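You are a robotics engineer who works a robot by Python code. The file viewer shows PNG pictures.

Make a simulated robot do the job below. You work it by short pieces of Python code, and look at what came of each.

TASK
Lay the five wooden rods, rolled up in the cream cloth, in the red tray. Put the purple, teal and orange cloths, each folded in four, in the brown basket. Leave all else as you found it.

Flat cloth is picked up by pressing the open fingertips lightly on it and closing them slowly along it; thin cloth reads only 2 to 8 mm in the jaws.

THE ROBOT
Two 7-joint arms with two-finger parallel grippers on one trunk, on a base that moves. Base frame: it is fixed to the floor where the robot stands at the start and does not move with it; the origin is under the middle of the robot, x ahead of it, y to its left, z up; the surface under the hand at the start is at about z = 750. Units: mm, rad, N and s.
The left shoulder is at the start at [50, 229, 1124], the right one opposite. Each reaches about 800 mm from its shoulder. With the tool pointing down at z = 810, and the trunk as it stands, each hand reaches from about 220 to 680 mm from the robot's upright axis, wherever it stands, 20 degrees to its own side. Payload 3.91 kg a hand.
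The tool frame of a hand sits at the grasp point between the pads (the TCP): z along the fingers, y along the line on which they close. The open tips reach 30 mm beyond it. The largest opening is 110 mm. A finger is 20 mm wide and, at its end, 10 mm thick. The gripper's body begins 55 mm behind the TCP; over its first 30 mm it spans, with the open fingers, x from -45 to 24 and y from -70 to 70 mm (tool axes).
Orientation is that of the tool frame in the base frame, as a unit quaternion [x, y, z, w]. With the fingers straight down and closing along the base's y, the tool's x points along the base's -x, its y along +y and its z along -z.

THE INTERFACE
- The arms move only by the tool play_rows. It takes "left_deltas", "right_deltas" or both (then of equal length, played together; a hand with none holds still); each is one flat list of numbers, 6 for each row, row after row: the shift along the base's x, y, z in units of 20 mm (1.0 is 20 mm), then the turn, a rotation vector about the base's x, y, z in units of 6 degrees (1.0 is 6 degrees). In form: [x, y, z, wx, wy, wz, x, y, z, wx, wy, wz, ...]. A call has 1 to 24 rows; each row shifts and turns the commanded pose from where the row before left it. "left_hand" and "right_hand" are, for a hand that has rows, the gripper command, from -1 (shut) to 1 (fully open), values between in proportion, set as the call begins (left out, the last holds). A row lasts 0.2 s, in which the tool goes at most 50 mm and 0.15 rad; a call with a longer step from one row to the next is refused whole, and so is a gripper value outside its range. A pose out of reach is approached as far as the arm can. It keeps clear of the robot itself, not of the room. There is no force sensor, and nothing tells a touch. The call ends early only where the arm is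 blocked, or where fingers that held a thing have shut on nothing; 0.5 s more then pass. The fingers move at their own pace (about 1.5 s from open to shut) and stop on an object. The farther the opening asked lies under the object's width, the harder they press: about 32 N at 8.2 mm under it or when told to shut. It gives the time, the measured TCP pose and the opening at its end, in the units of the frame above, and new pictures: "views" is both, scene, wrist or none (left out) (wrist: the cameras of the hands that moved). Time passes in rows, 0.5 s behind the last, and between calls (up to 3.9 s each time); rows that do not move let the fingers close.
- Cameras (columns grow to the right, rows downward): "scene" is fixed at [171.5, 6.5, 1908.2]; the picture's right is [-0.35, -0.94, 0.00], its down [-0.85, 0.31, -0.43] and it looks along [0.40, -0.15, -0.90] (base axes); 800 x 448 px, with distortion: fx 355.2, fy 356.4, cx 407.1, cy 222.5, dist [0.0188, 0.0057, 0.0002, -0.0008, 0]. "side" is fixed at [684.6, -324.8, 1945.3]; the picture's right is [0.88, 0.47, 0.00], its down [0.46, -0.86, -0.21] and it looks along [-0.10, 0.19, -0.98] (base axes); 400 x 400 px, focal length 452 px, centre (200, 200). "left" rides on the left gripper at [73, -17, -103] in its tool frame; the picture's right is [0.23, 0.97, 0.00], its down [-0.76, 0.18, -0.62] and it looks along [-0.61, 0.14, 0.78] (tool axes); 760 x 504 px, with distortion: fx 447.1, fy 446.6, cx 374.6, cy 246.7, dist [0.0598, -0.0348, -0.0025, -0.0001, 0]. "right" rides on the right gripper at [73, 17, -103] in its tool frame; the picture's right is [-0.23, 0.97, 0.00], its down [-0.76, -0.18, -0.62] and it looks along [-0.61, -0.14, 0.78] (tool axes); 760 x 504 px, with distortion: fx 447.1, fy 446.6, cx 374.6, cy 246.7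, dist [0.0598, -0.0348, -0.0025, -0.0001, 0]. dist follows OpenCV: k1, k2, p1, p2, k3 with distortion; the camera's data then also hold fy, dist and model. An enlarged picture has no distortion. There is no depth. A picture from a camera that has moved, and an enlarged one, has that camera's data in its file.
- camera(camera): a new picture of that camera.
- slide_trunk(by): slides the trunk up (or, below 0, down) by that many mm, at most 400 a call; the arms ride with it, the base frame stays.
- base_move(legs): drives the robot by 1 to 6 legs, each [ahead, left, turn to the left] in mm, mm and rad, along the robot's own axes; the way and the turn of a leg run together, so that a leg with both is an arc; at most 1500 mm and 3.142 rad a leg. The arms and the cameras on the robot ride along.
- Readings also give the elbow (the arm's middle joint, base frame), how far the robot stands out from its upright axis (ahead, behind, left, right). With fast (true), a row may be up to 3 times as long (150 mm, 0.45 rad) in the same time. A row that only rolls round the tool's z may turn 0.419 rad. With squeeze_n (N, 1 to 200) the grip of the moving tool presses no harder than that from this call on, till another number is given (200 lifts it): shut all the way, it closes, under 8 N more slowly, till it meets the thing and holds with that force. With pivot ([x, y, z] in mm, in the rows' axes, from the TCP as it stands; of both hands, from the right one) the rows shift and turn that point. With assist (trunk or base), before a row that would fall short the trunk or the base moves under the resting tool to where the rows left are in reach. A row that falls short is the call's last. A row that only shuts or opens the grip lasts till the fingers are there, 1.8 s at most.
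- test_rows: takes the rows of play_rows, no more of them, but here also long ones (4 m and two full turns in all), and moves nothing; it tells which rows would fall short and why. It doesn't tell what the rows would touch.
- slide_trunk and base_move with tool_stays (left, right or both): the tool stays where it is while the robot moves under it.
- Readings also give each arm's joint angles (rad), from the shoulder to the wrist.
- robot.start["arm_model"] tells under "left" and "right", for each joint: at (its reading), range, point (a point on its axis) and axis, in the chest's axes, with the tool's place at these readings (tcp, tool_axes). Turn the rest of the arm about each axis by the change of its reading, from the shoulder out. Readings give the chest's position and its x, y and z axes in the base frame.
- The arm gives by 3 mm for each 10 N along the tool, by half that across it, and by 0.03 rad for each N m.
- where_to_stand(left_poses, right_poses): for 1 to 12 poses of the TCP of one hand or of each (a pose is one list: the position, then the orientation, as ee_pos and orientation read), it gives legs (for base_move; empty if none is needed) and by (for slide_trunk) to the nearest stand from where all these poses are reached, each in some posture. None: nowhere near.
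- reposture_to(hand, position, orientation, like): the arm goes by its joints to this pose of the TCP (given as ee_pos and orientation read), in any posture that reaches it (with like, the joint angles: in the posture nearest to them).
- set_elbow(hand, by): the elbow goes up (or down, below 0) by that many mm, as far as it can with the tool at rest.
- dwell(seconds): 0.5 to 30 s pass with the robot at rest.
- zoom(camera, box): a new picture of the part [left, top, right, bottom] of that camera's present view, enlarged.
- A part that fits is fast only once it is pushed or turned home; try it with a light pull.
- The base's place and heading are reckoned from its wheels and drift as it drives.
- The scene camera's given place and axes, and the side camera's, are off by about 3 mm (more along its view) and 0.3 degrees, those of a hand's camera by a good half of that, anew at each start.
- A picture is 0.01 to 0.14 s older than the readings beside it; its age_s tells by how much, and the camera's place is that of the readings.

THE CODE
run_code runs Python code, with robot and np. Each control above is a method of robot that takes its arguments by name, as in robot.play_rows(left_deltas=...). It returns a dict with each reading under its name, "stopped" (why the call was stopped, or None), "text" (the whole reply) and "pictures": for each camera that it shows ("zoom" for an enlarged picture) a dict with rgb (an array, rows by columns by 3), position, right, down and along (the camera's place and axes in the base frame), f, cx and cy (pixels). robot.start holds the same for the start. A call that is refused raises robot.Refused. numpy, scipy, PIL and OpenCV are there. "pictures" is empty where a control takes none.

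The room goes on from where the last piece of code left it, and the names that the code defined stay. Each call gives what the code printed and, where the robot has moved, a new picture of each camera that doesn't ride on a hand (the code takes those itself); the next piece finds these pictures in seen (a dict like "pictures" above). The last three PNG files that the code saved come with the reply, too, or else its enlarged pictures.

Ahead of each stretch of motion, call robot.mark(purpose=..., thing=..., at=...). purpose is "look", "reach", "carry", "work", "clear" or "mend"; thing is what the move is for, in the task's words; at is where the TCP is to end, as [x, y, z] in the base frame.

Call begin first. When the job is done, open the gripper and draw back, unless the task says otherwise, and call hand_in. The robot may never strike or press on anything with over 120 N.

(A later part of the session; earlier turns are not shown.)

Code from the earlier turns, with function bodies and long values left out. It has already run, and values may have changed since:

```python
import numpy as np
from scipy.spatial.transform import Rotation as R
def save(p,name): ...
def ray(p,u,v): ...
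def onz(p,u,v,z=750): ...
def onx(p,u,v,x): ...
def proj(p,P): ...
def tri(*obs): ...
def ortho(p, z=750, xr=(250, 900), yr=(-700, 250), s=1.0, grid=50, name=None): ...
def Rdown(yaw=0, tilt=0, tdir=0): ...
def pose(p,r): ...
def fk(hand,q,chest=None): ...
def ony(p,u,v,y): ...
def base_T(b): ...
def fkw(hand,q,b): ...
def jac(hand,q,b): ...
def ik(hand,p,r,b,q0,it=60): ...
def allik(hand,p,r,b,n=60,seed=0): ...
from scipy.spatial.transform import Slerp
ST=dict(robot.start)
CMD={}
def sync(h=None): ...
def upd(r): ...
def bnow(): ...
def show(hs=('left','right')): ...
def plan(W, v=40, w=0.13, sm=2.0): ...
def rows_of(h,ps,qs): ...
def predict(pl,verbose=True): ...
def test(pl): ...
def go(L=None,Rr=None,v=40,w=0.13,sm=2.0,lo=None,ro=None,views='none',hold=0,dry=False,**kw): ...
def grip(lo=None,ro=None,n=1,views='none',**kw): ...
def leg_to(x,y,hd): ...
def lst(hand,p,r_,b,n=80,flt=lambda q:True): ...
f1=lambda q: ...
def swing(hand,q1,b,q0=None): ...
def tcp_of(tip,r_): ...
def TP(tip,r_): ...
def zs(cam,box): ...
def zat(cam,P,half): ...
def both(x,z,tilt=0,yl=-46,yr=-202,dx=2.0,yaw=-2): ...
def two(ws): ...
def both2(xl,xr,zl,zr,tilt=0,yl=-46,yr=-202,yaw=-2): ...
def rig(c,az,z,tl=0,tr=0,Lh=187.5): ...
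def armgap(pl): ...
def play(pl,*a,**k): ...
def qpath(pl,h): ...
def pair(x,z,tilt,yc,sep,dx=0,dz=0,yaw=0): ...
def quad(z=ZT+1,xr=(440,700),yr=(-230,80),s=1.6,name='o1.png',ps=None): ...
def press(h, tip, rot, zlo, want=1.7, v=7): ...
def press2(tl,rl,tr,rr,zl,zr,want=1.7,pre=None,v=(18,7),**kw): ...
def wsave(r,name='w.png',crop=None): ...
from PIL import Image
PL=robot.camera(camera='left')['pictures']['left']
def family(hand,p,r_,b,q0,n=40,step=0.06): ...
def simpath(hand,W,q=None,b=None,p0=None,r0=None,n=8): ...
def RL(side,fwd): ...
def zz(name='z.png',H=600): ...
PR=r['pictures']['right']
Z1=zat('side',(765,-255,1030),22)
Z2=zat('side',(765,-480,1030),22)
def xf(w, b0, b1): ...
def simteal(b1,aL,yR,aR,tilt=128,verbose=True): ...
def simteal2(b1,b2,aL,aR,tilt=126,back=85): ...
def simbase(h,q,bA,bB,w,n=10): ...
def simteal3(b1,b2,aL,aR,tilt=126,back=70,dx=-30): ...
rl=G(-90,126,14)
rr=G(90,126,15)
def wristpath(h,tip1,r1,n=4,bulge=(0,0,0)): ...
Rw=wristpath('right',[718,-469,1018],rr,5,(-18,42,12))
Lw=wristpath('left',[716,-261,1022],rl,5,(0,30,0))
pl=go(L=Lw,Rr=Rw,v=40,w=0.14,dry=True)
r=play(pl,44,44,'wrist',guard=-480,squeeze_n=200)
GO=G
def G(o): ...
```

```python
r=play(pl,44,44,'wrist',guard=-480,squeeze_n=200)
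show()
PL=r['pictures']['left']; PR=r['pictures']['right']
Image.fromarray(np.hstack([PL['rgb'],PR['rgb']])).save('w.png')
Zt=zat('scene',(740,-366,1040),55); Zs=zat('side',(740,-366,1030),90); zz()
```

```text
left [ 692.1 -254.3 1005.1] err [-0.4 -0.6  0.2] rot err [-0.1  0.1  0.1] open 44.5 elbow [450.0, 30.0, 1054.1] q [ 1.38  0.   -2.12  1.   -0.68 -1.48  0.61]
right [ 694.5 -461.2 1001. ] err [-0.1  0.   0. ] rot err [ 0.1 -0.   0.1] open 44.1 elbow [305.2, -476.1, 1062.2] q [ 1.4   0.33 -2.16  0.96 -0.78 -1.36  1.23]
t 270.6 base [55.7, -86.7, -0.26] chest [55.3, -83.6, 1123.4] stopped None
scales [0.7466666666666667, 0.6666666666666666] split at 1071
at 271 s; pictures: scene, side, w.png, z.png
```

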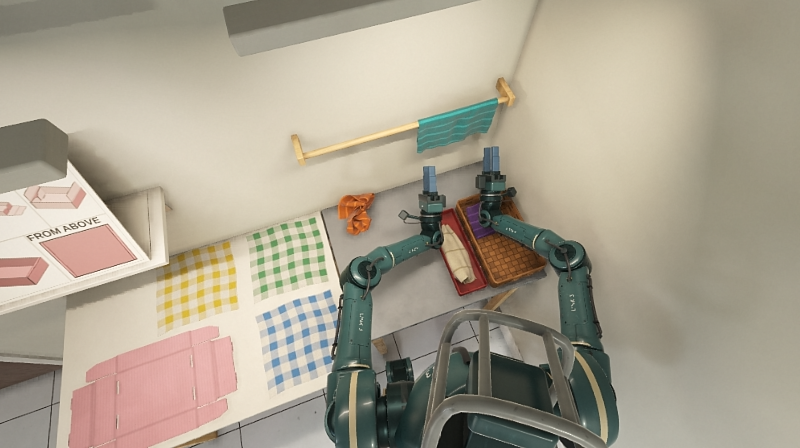

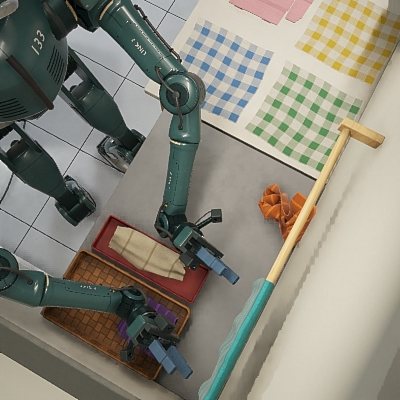

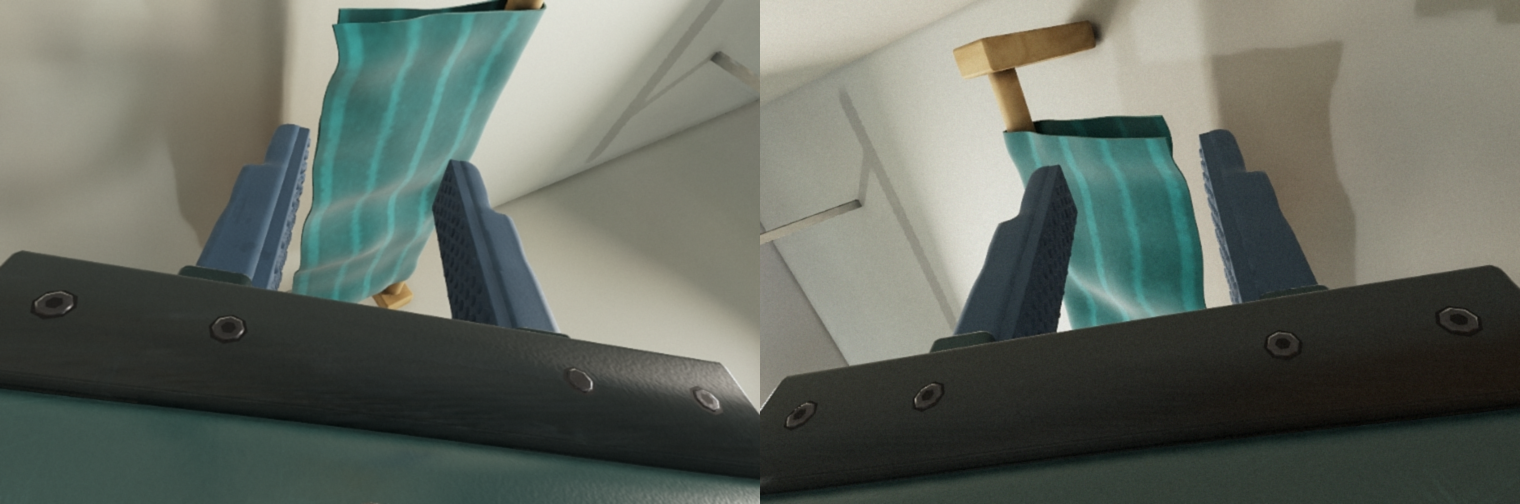

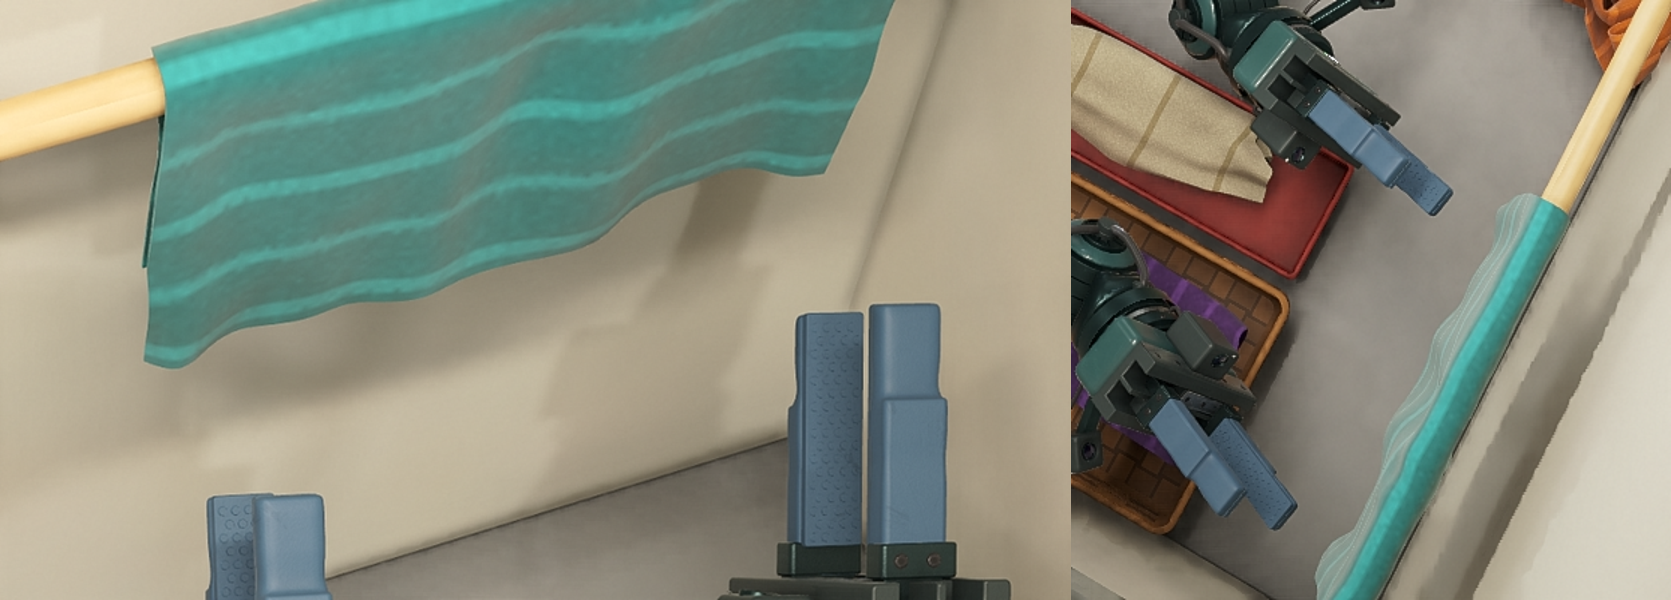

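```python
k=0.746667; ks=2/3
def fing(h,s):
    p=np.array(ST[h+'_ee_pos']); r_=R.from_quat(ST[h+'_orientation']); return p+r_.apply([0,s*ST[h+'_opening']/2,30])
for h in ('left','right'): print(h,fing(h,1).round(1),fing(h,-1).round(1))
print('L low fixed',tri((Zt,240*k,494*k),(Zs,(1443-1071)*ks,202*ks)))
print('R low fixed',tri((Zt,833*k,313*k),(Zs,(1287-1071)*ks,520*ks)))
for h,s in (('left',-1),('right',1)):
    print(h,'proj scene',np.array(proj(Zt,fing(h,s)))/k,'side',np.array(proj(Zs,fing(h,s)))/ks+[1071,0])
print('L front',tri((PL,333,25),(Zt,144*k,361*k)),tri((PL,333,25),(Z1,478/2,308/2)))
print('L back',tri((PL,339,9),(Zt,142*k,267*k)))
print('R front',tri((PR,411,138),(Zt,825*k,173*k)),tri((PR,411,138),(Z2,405/2,675/2)))
print('R back',[onx(PR,403,116,x).round(0) for x in (780,785,790)])
```

```text
left [ 702.6 -261.5 1040.2] [ 728.7 -261.5 1004.2]
right [ 730.9 -468.9 1000.2] [ 705.  -469.  1035.9]
L low fixed (array([ 731.5, -259.6, 1002.9]), [3.4, 3.4])
R low fixed (array([ 735.8, -469. ,  993.4]), [3.4, 3.4])
left proj scene [238.65 494.72] side [1432.91  205.16]
right proj scene [832.97 310.53] side [1274.64  520.44]
L front (array([ 767.9, -243.9, 1031.6]), [0.2, 0.2]) (array([ 766.5, -241.6, 1030.4]), [1.0, 1.0])
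L back (array([ 789.9, -251.1, 1048.2]), [0.2, 0.2])
R front (array([ 760.1, -471.9, 1032.8]), [0.9, 0.9]) (array([ 763.5, -474.7, 1035.4]), [4.4, 4.4])
R back [array([ 780., -477., 1050.]), array([ 785., -476., 1053.]), array([ 790., -475., 1057.])]
at 271 s; pictures: none, as the robot has not moved
```

```python
ax=GO(-90,126,0).apply([0,0,1])
tL=np.array([766.5,-260,1048.]); tR=np.array([762.5,-460.5,1050.])
robot.mark(purpose='reach',thing='teal cloth',at=[740,-353,1031])
r=go(L=[TP(tL-32*ax,rl),TP(tL,rl)],Rr=[TP(tR-32*ax,rr),TP(tR,rr)],v=[16,12],sm=1.5,views='wrist')
PL=r['pictures']['left']; PR=r['pictures']['right']
Image.fromarray(np.hstack([PL['rgb'],PR['rgb']])).save('w.png')
show()
Zt=zat('scene',(750,-360,1050),50); Zs=zat('side',(750,-360,1040),80); zz()
```

```text
left [ 743.  -253.3 1031.1] err [ 0.  -0.6  0.2] rot err [-0.1 -0.  -0. ] open 44.5 elbow [446.0, 17.0, 1057.9] q [ 1.39 -0.04 -2.09  0.77 -0.69 -1.31  0.71]
right [ 739.  -453.4 1033.2] err [-0.1 -0.7  0.2] rot err [0.1 0.  0. ] open 44.1 elbow [324.1, -438.1, 1061.9] q [ 1.4   0.2  -2.12  0.7  -0.76 -1.2   1.27]
t 272.3 base [55.6, -86.7, -0.26] chest [55.2, -83.6, 1123.4] stopped None
scales [0.7466666666666667, 0.6666666666666666] split at 1071
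at 272 s; pictures: scene, side, w.png, z.png
```

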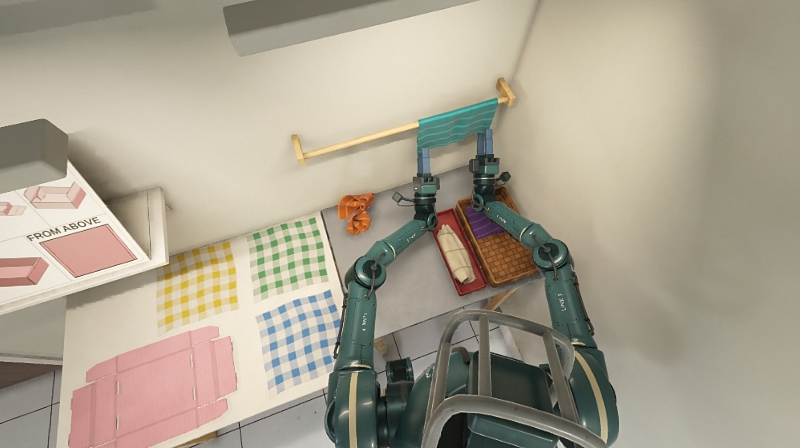

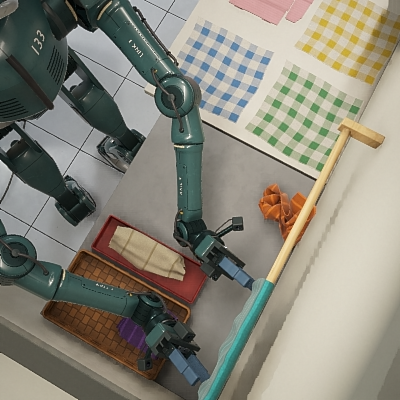

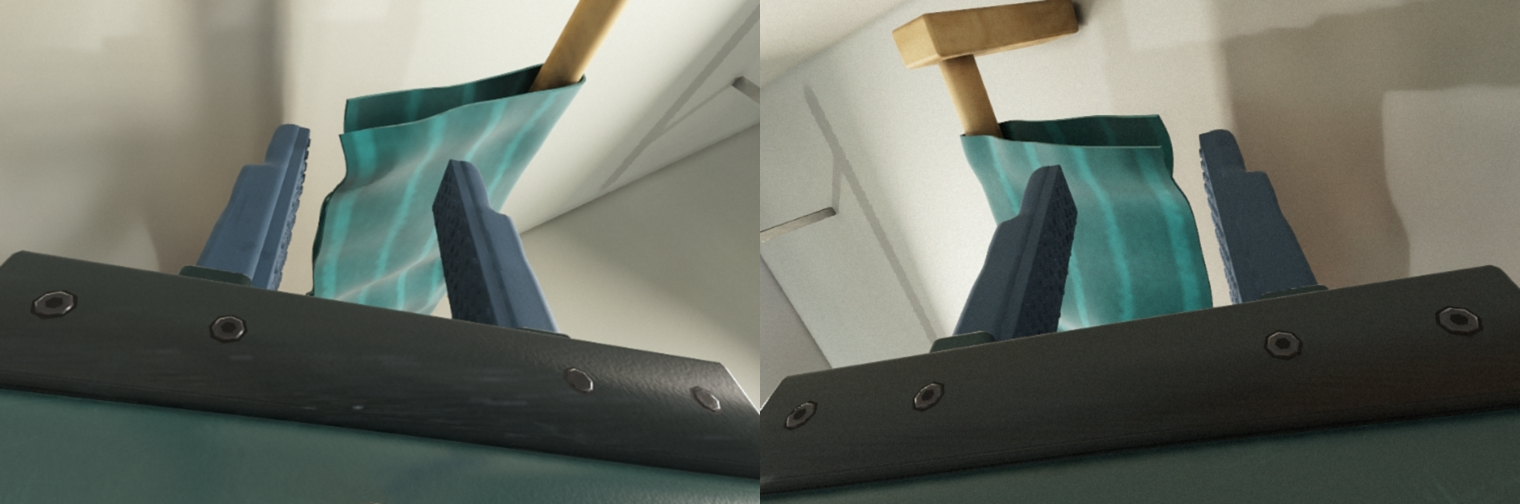

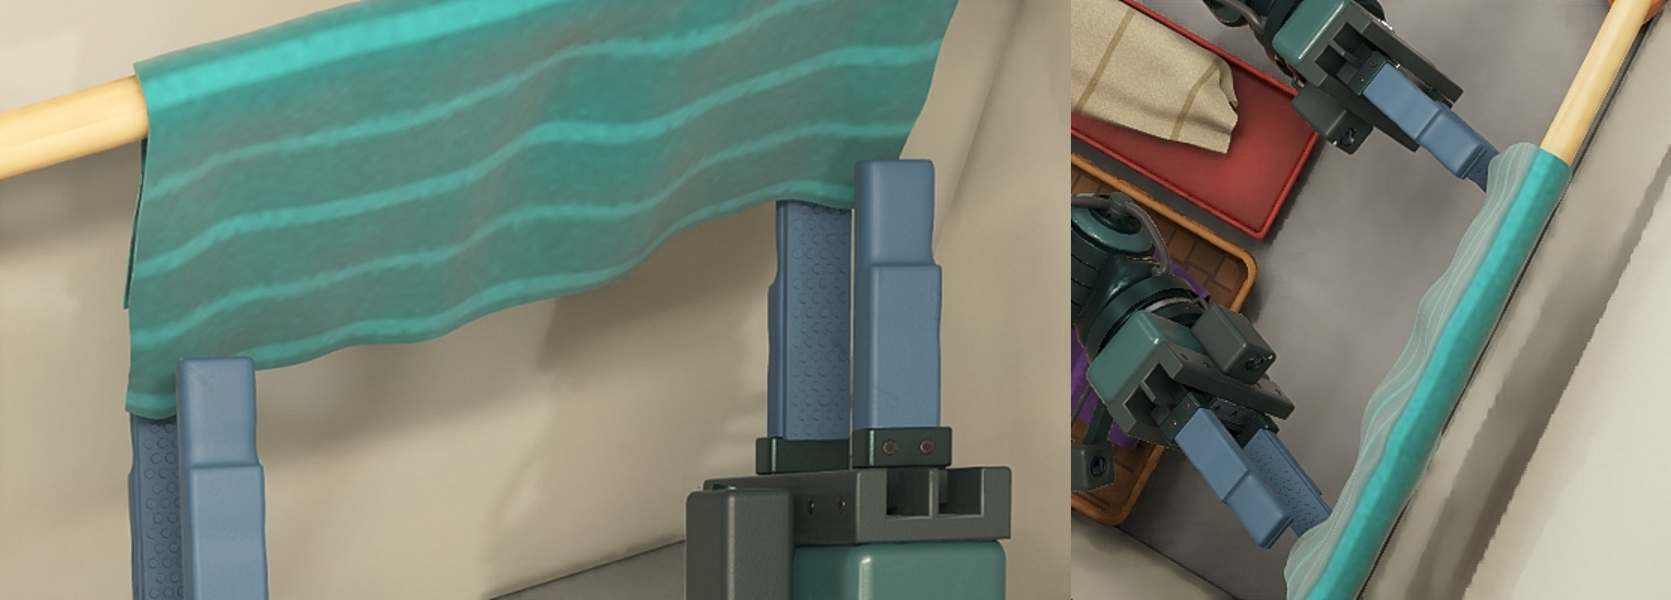

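```python
r=grip(lo=0,ro=0,squeeze_n=25,views='wrist')
PL=r['pictures']['left']; PR=r['pictures']['right']
Image.fromarray(np.hstack([PL['rgb'],PR['rgb']])).save('w.png')
show()
Zt=zat('scene',(750,-360,1050),50); Zs=zat('side',(750,-360,1040),80); zz()
```

```text
left [ 743.1 -253.3 1031.2] err [ 0.1 -0.6  0.3] rot err [-0.1 -0.  -0. ] open 1.9 elbow [446.0, 17.0, 1057.9] q [ 1.39 -0.04 -2.09  0.77 -0.69 -1.31  0.71]
right [ 739.  -453.2 1033.4] err [-0.1 -0.5  0.4] rot err [0.1 0.  0. ] open 8.5 elbow [324.1, -438.1, 1061.9] q [ 1.4   0.2  -2.12  0.7  -0.76 -1.2   1.27]
t 274.2 base [55.7, -86.7, -0.26] chest [55.2, -83.6, 1123.4] stopped None
scales [0.7466666666666667, 0.6666666666666666] split at 1071
at 274 s; pictures: scene, side, w.png, z.png
```

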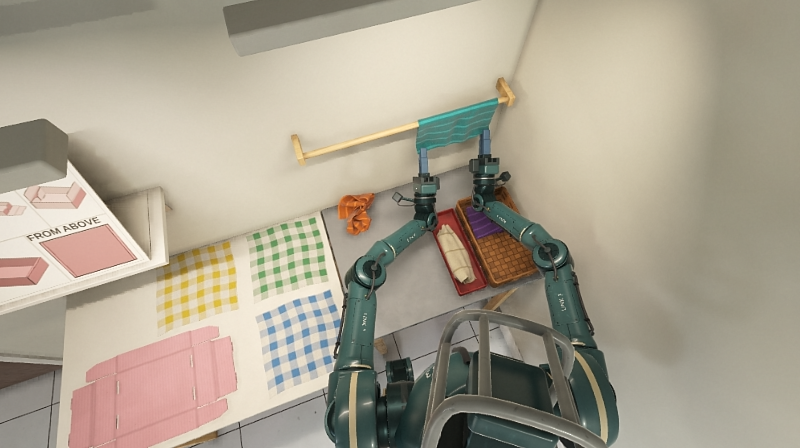

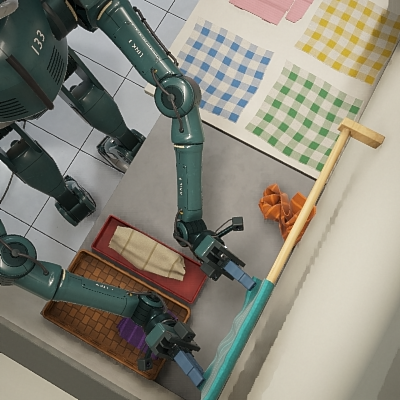

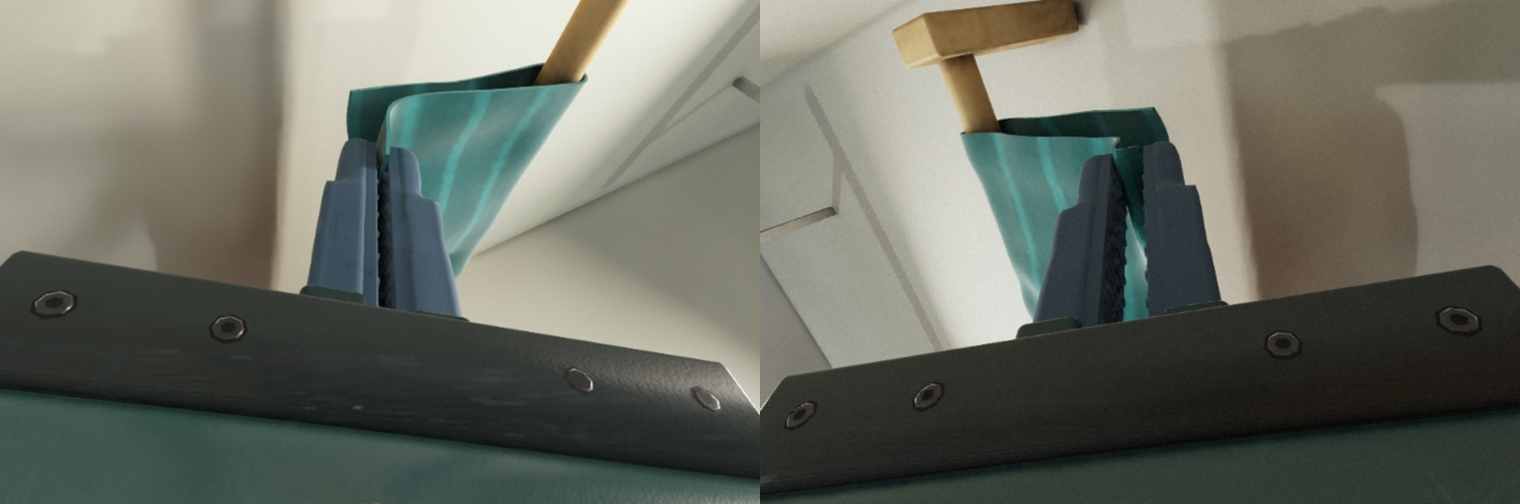

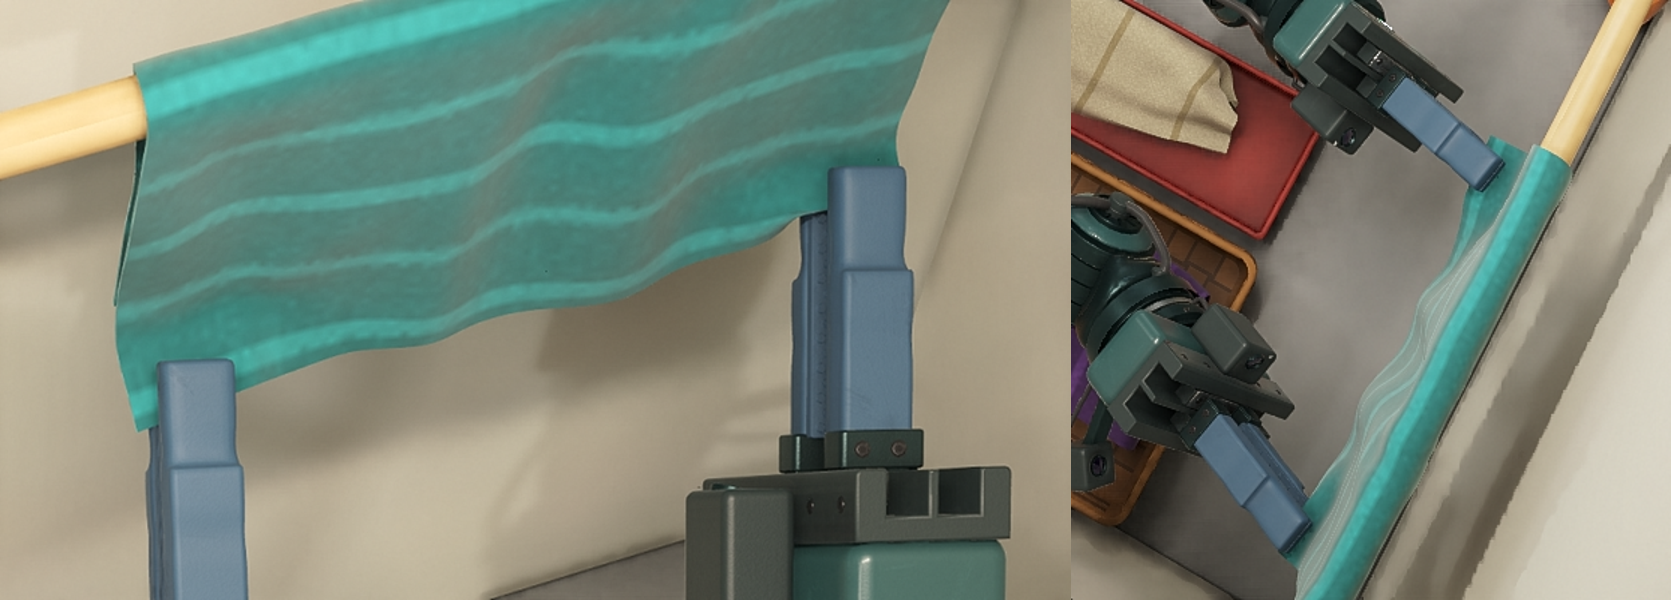

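```python
z1=zs('right',[310,100,450,240]); z2=zs('left',[310,90,450,230])
Image.fromarray(np.hstack([z2['rgb'],z1['rgb']])).save('z.png')
```

```text
at 274 s; pictures: z.png
```

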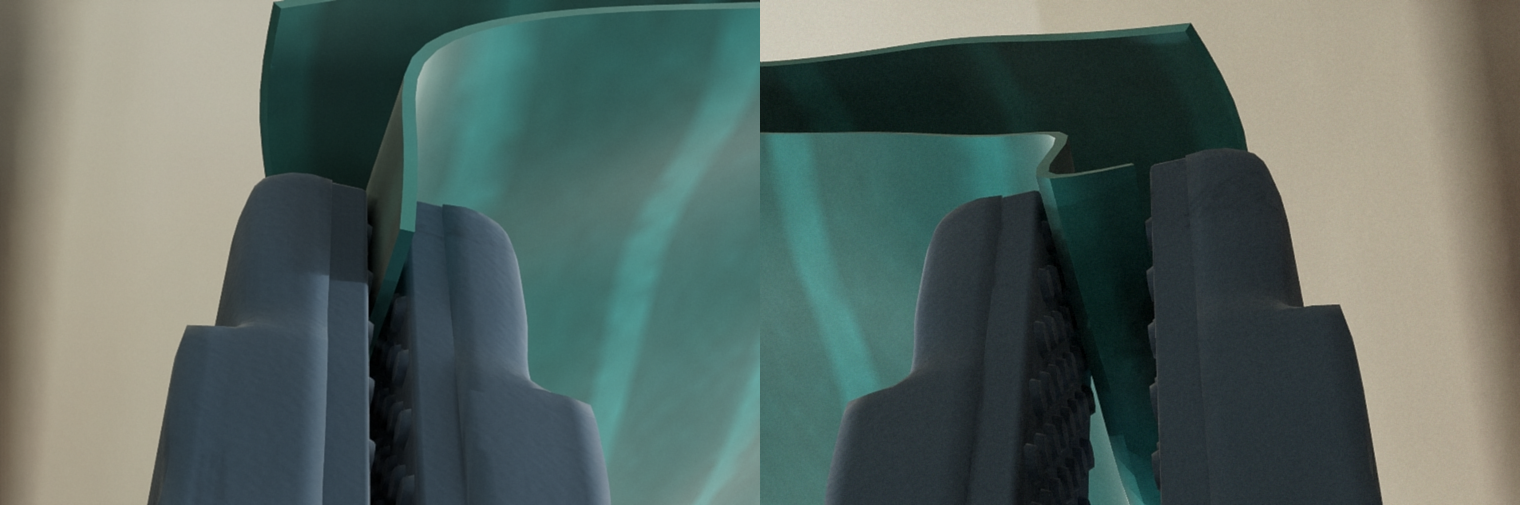

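```python
robot.mark(purpose='mend',thing='teal cloth (right hem corner wedged crosswise)',at=[745,-453,1032])
tR=np.array([768.5,-460.5,1049.])
grip(ro=32,squeeze_n=200)
r=go(Rr=[TP(tR,rr)],v=6,sm=1.0,views='wrist')
a=r['pictures']['right']['rgb']
r=grip(ro=0,squeeze_n=25,views='wrist')
show(('right',))
z1=zs('right',[310,100,450,240])
Image.fromarray(np.hstack([a,z1['rgb']])).save('z.png')
```

```text
right [ 744.5 -453.  1032.4] err [-0.6 -0.3  0.4] rot err [-0.  -0.   0.1] open 9.2 elbow [326.9, -429.0, 1056.0] q [ 1.39  0.17 -2.12  0.63 -0.77 -1.18  1.3 ]
t 277.4 base [55.7, -86.7, -0.26] chest [55.3, -83.6, 1123.4] stopped None
Traceback (most recent call last):
  File "code133", line 10, in <module>
    Image.fromarray(np.hstack([a,z1['rgb']])).save('z.png')
                    ~~~~~~~~~^^^^^^^^^^^^^^^
ValueError: all the input array dimensions except for the concatenation axis must match exactly, but along dimension 0, the array at index 0 has size 504 and the array at index 1 has size 505
at 278 s; pictures: scene, side, 362_zoom.png
```

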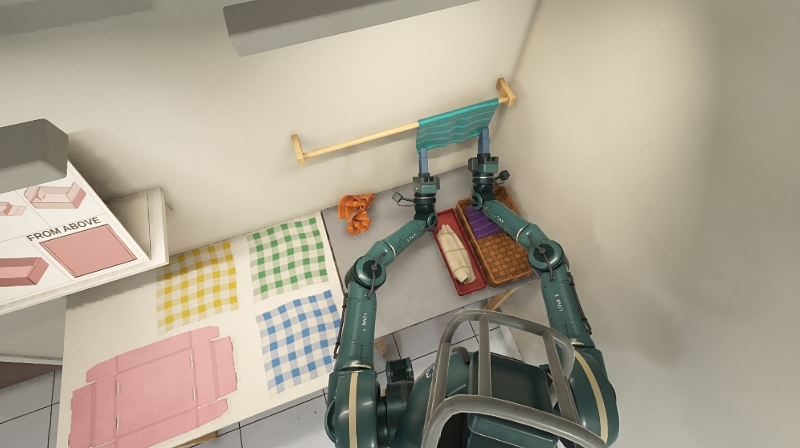

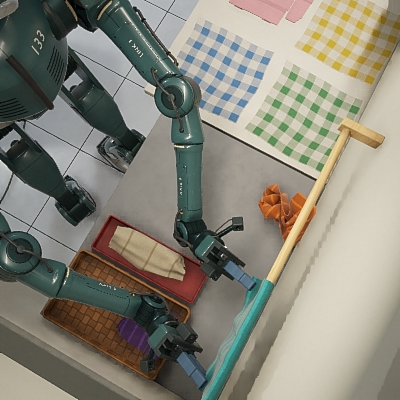

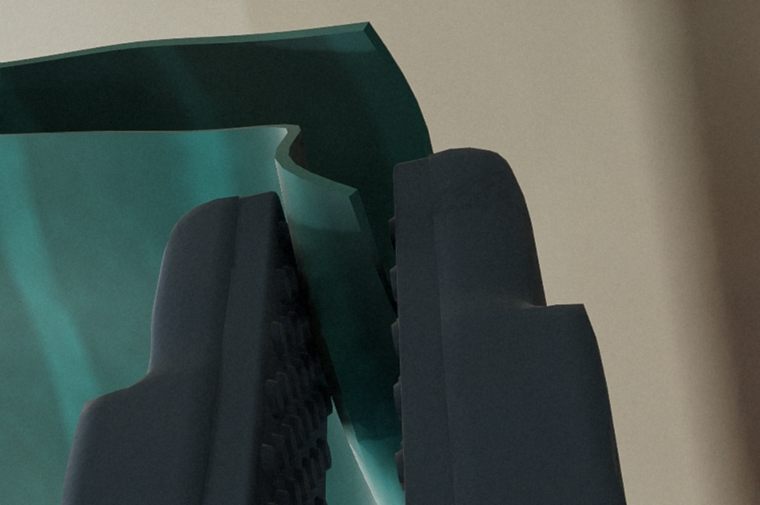

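```python
PR=r['pictures']['right']
A_=Image.fromarray(a).crop((250,80,510,260)).resize((1040,720),Image.LANCZOS)
B_=Image.fromarray(PR['rgb']).crop((250,80,510,260)).resize((1040,720),Image.LANCZOS)
Image.fromarray(np.vstack([np.array(A_),np.array(B_)])).save('w.png')
Zt=zat('scene',(765,-462,1045),14); Zs=zat('side',(765,-462,1045),22); zz()
```

```text
scales [0.7466666666666667, 0.6666666666666666] split at 1071
at 278 s; pictures: w.png, z.png
```

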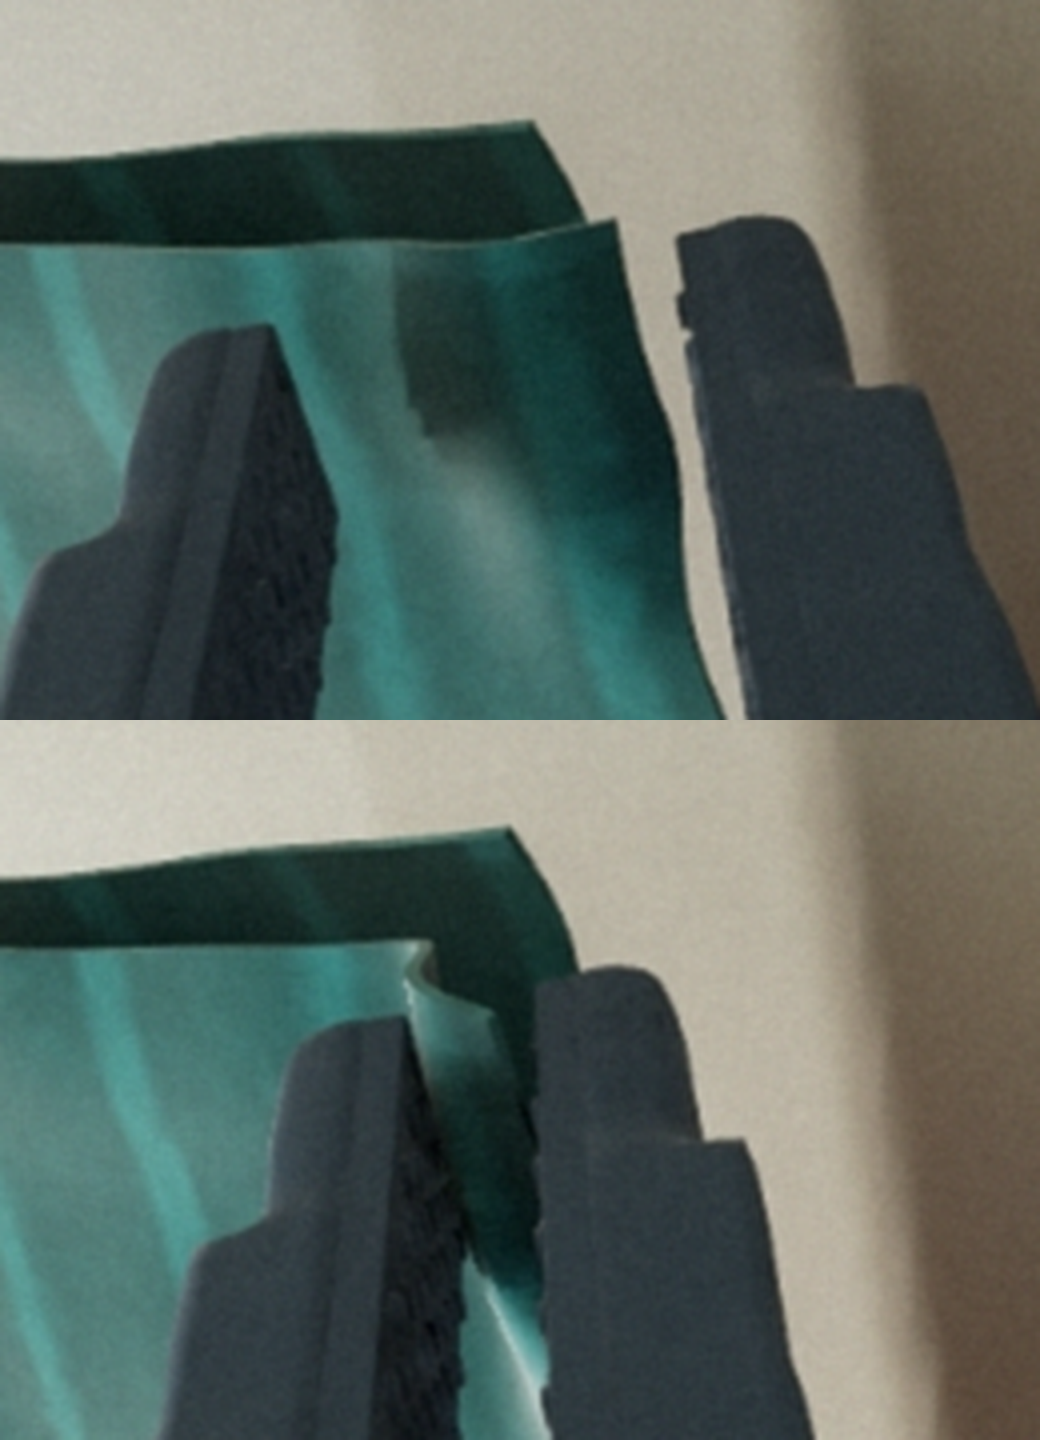

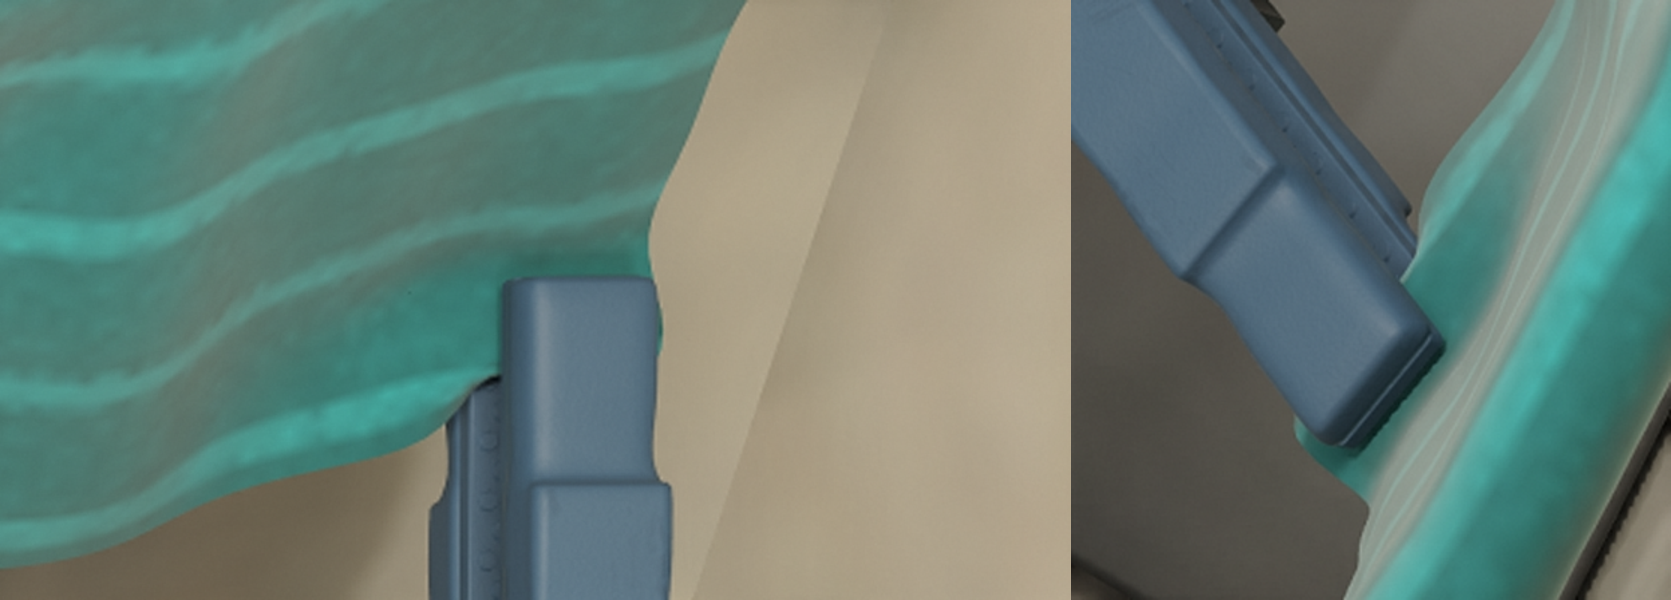

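```python
grip(ro=46,squeeze_n=200)
r=go(Rr=[TP([764,-460.5,1056],rr)],v=8,sm=1.0,views='wrist')
show(('right',))
PR=r['pictures']['right']
z1=zs('right',[270,80,490,240]); save(z1,'w.png')
Zt=zat('scene',(765,-462,1045),14); Zs=zat('side',(765,-462,1045),22); zz()
print(fing('right',1),fing('right',-1))
```

```text
right [ 740.6 -453.4 1039.3] err [ 0.  -0.7  0.3] rot err [-0.  -0.   0.1] open 46.0 elbow [324.9, -439.0, 1064.0] q [ 1.41  0.2  -2.11  0.7  -0.76 -1.19  1.26]
t 279.5 base [55.7, -86.7, -0.26] chest [55.2, -83.7, 1123.4] stopped None
scales [0.7466666666666667, 0.6666666666666666] split at 1071
[ 777.57 -461.12 1037.75] [ 750.51 -461.15 1074.95]
at 280 s; pictures: scene, side, w.png, z.png
```

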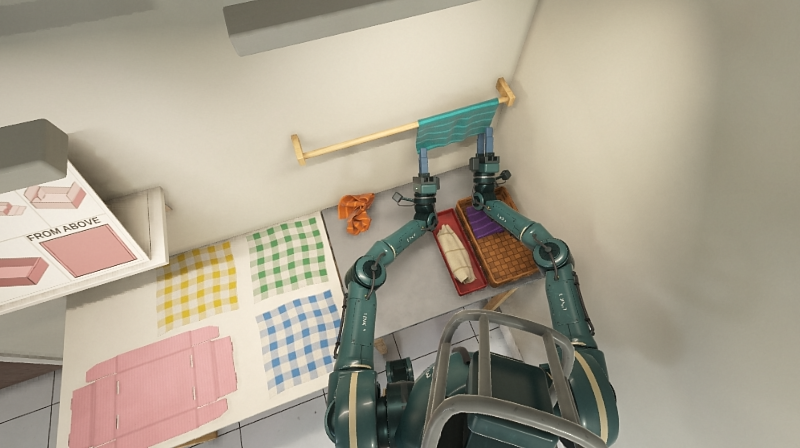

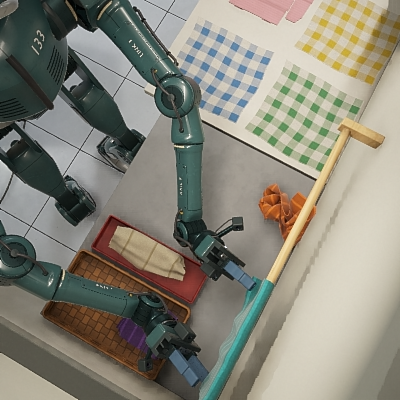

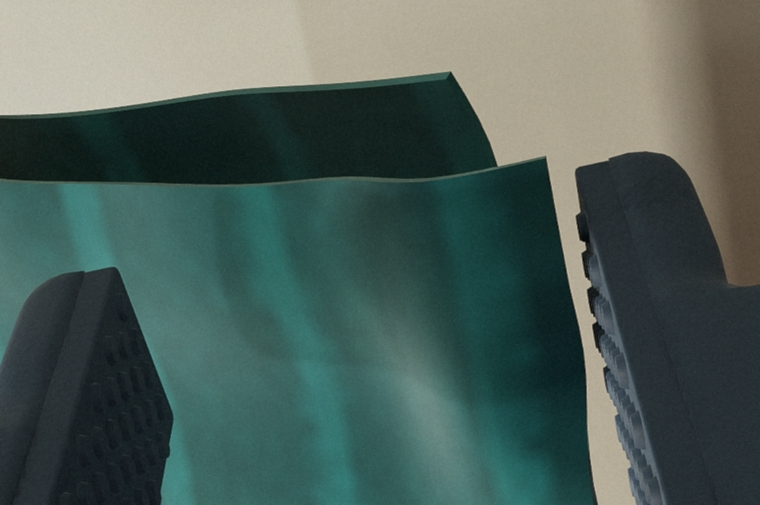

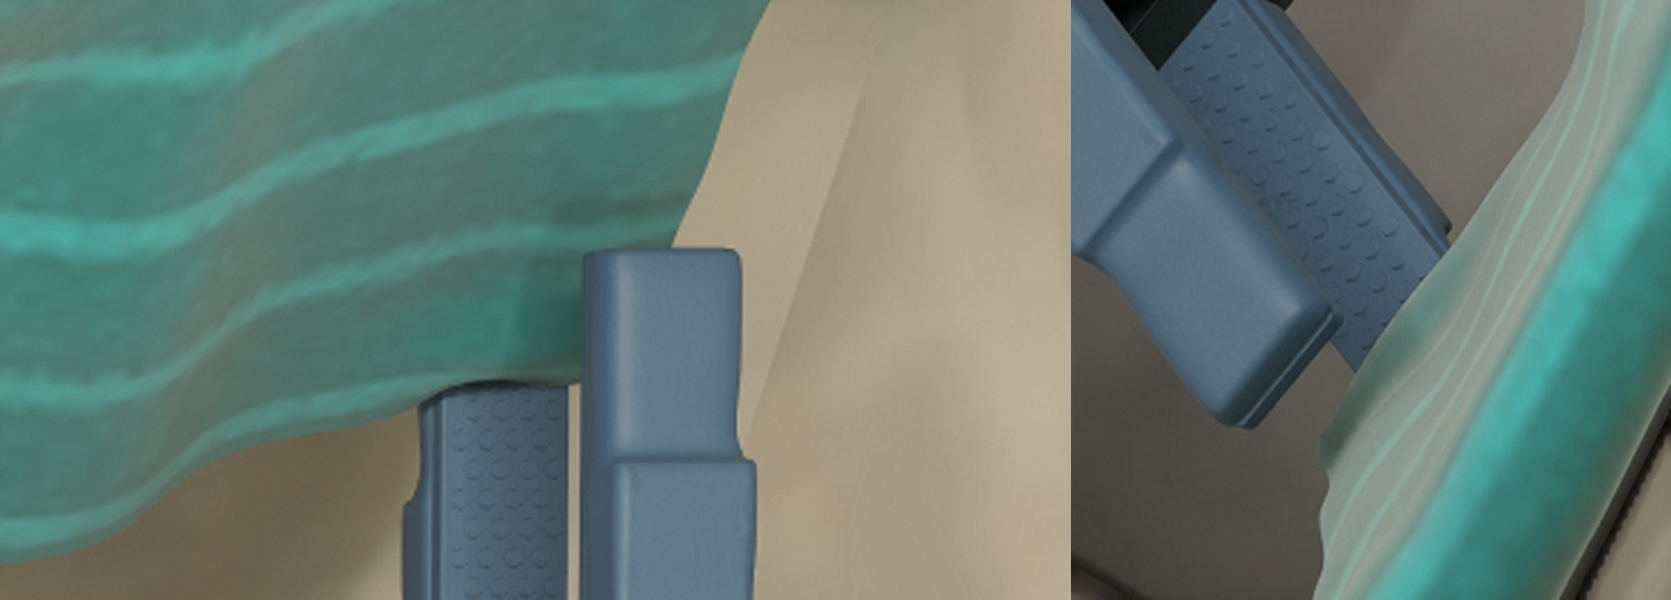

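```python
r=go(Rr=[TP([773,-460.5,1061.5],rr),TP([766,-460.5,1063],rr)],v=[6,5],sm=1.0)
z0=zs('right',[270,80,490,240])
r=grip(ro=0,squeeze_n=25)
show(('right',))
z1=zs('right',[270,80,490,240])
Image.fromarray(np.hstack([z0['rgb'],z1['rgb']])).save('w.png')
Zt=zat('scene',(765,-462,1045),14); Zs=zat('side',(765,-462,1045),22); zz()
```

```text
right [ 742.8 -452.9 1046.3] err [ 0.2 -0.2  0.3] rot err [ 0.1 -0.  -0. ] open 8.1 elbow [325.0, -439.1, 1068.1] q [ 1.42  0.2  -2.1   0.71 -0.76 -1.18  1.26]
t 282.7 base [55.7, -86.7, -0.26] chest [55.2, -83.6, 1123.4] stopped None
scales [0.7466666666666667, 0.6666666666666666] split at 1071
at 283 s; pictures: scene, side, w.png, z.png
```

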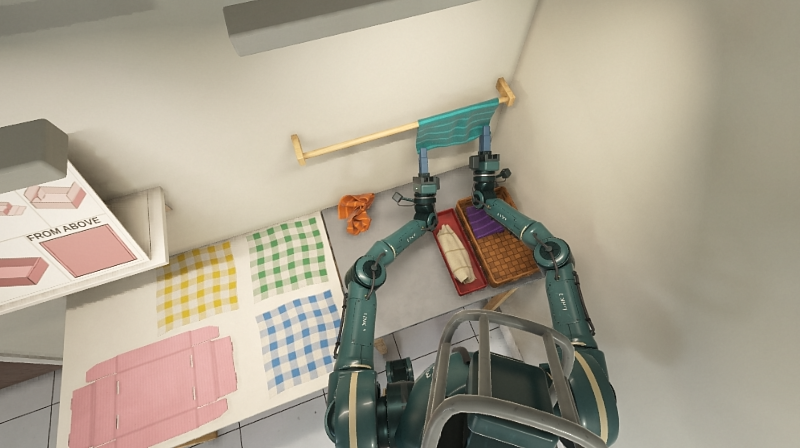

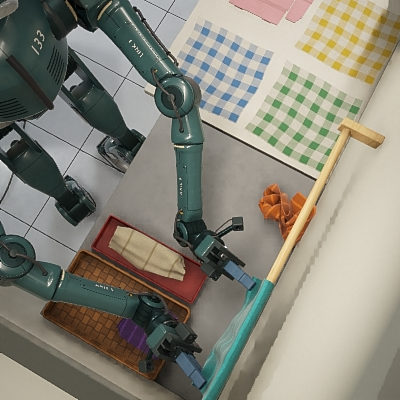

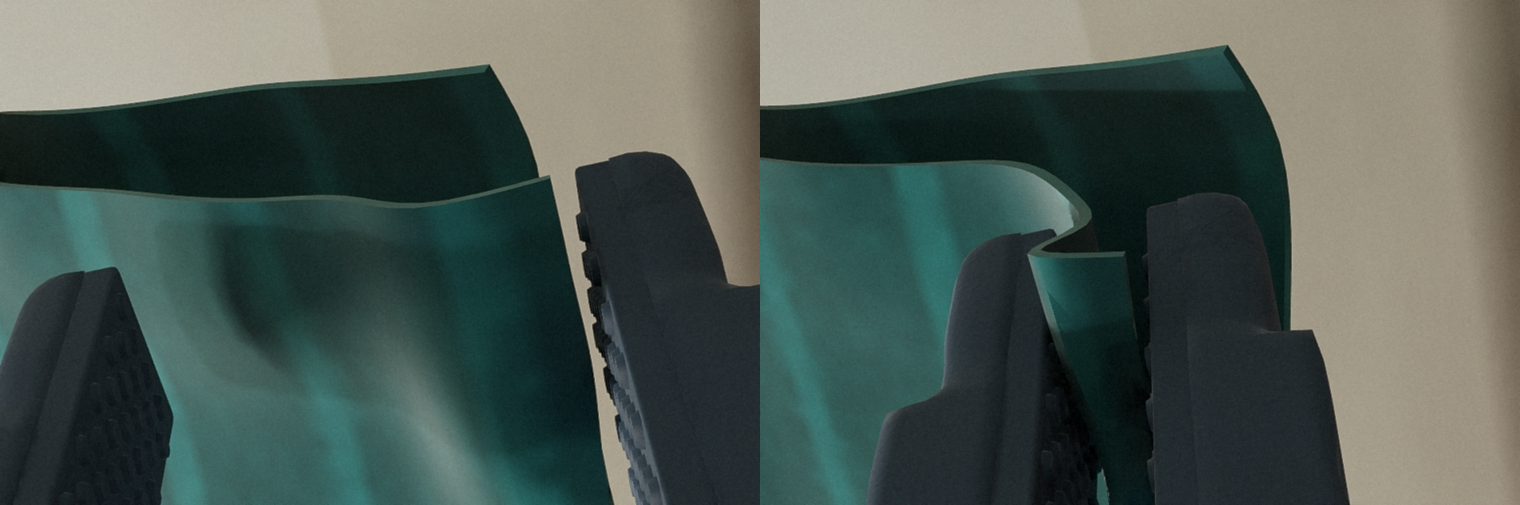

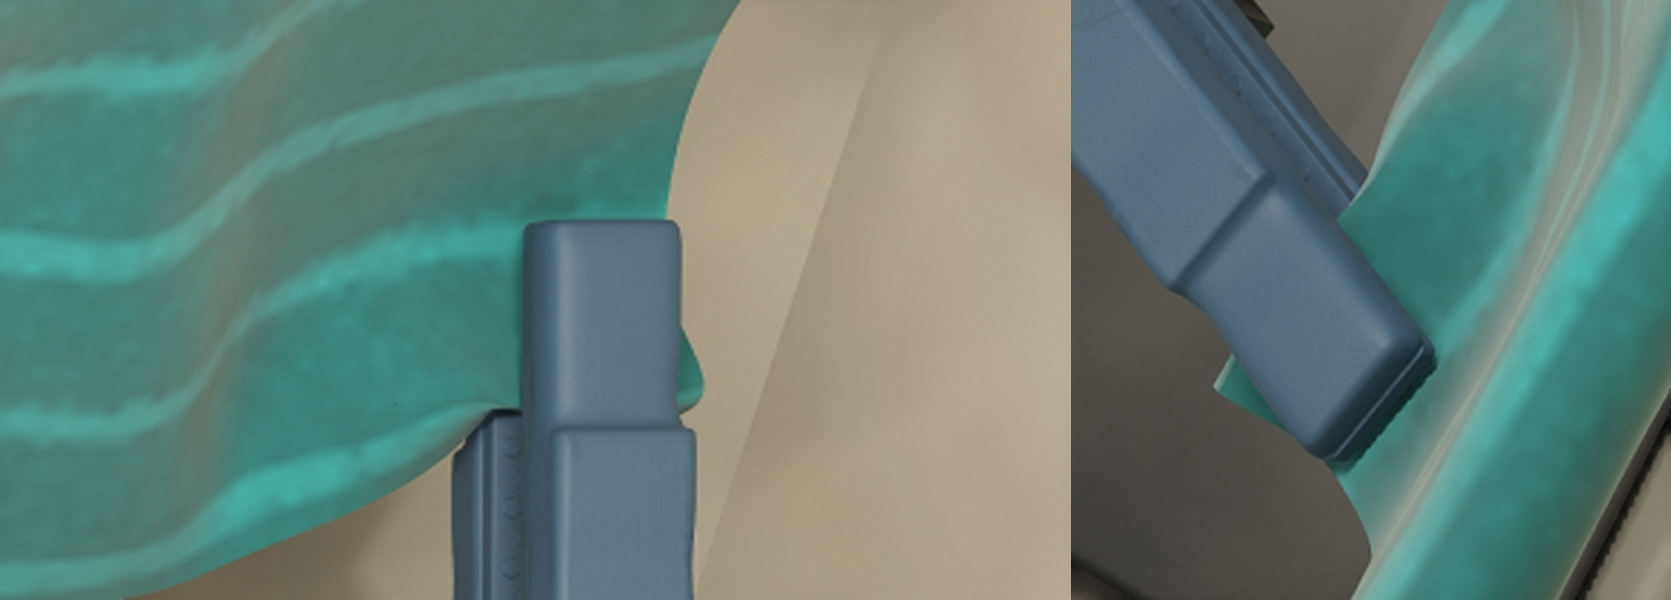

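```python
robot.mark(purpose='carry',thing='teal cloth',at=[460,-75,1020])
lg=leg_to(-20,3,bnow()[2]); print(lg)
r=robot.base_move(legs=[lg]); upd(r); sync()
print(r['stopped']); show(); print(bnow())
PL=robot.camera(camera='left')['pictures']['left']; PR=robot.camera(camera='right')['pictures']['right']
Image.fromarray(np.hstack([PL['rgb'],PR['rgb']])).save('w.png')
```

```text
[-96.21044024489348, 67.23192089985069, 0.0]
None
left [ 665.2 -164.  1030.8] err [0. 0. 0.] rot err [0. 0. 0.] open 1.9 elbow [369.0, 107.2, 1058.0] q [ 1.39 -0.04 -2.09  0.78 -0.69 -1.31  0.71]
right [ 665.2 -364.3 1046.2] err [0. 0. 0.] rot err [0. 0. 0.] open 8.1 elbow [247.9, -350.9, 1068.1] q [ 1.42  0.2  -2.1   0.71 -0.76 -1.18  1.26]
t 284.4 base [-19.8, 9.2, -0.265] chest [-21.9, 5.9, 1123.1] stopped None
[-21.9, 5.9, -0.2603318446690868, 1123.1]
at 285 s; pictures: scene, side, w.png
```

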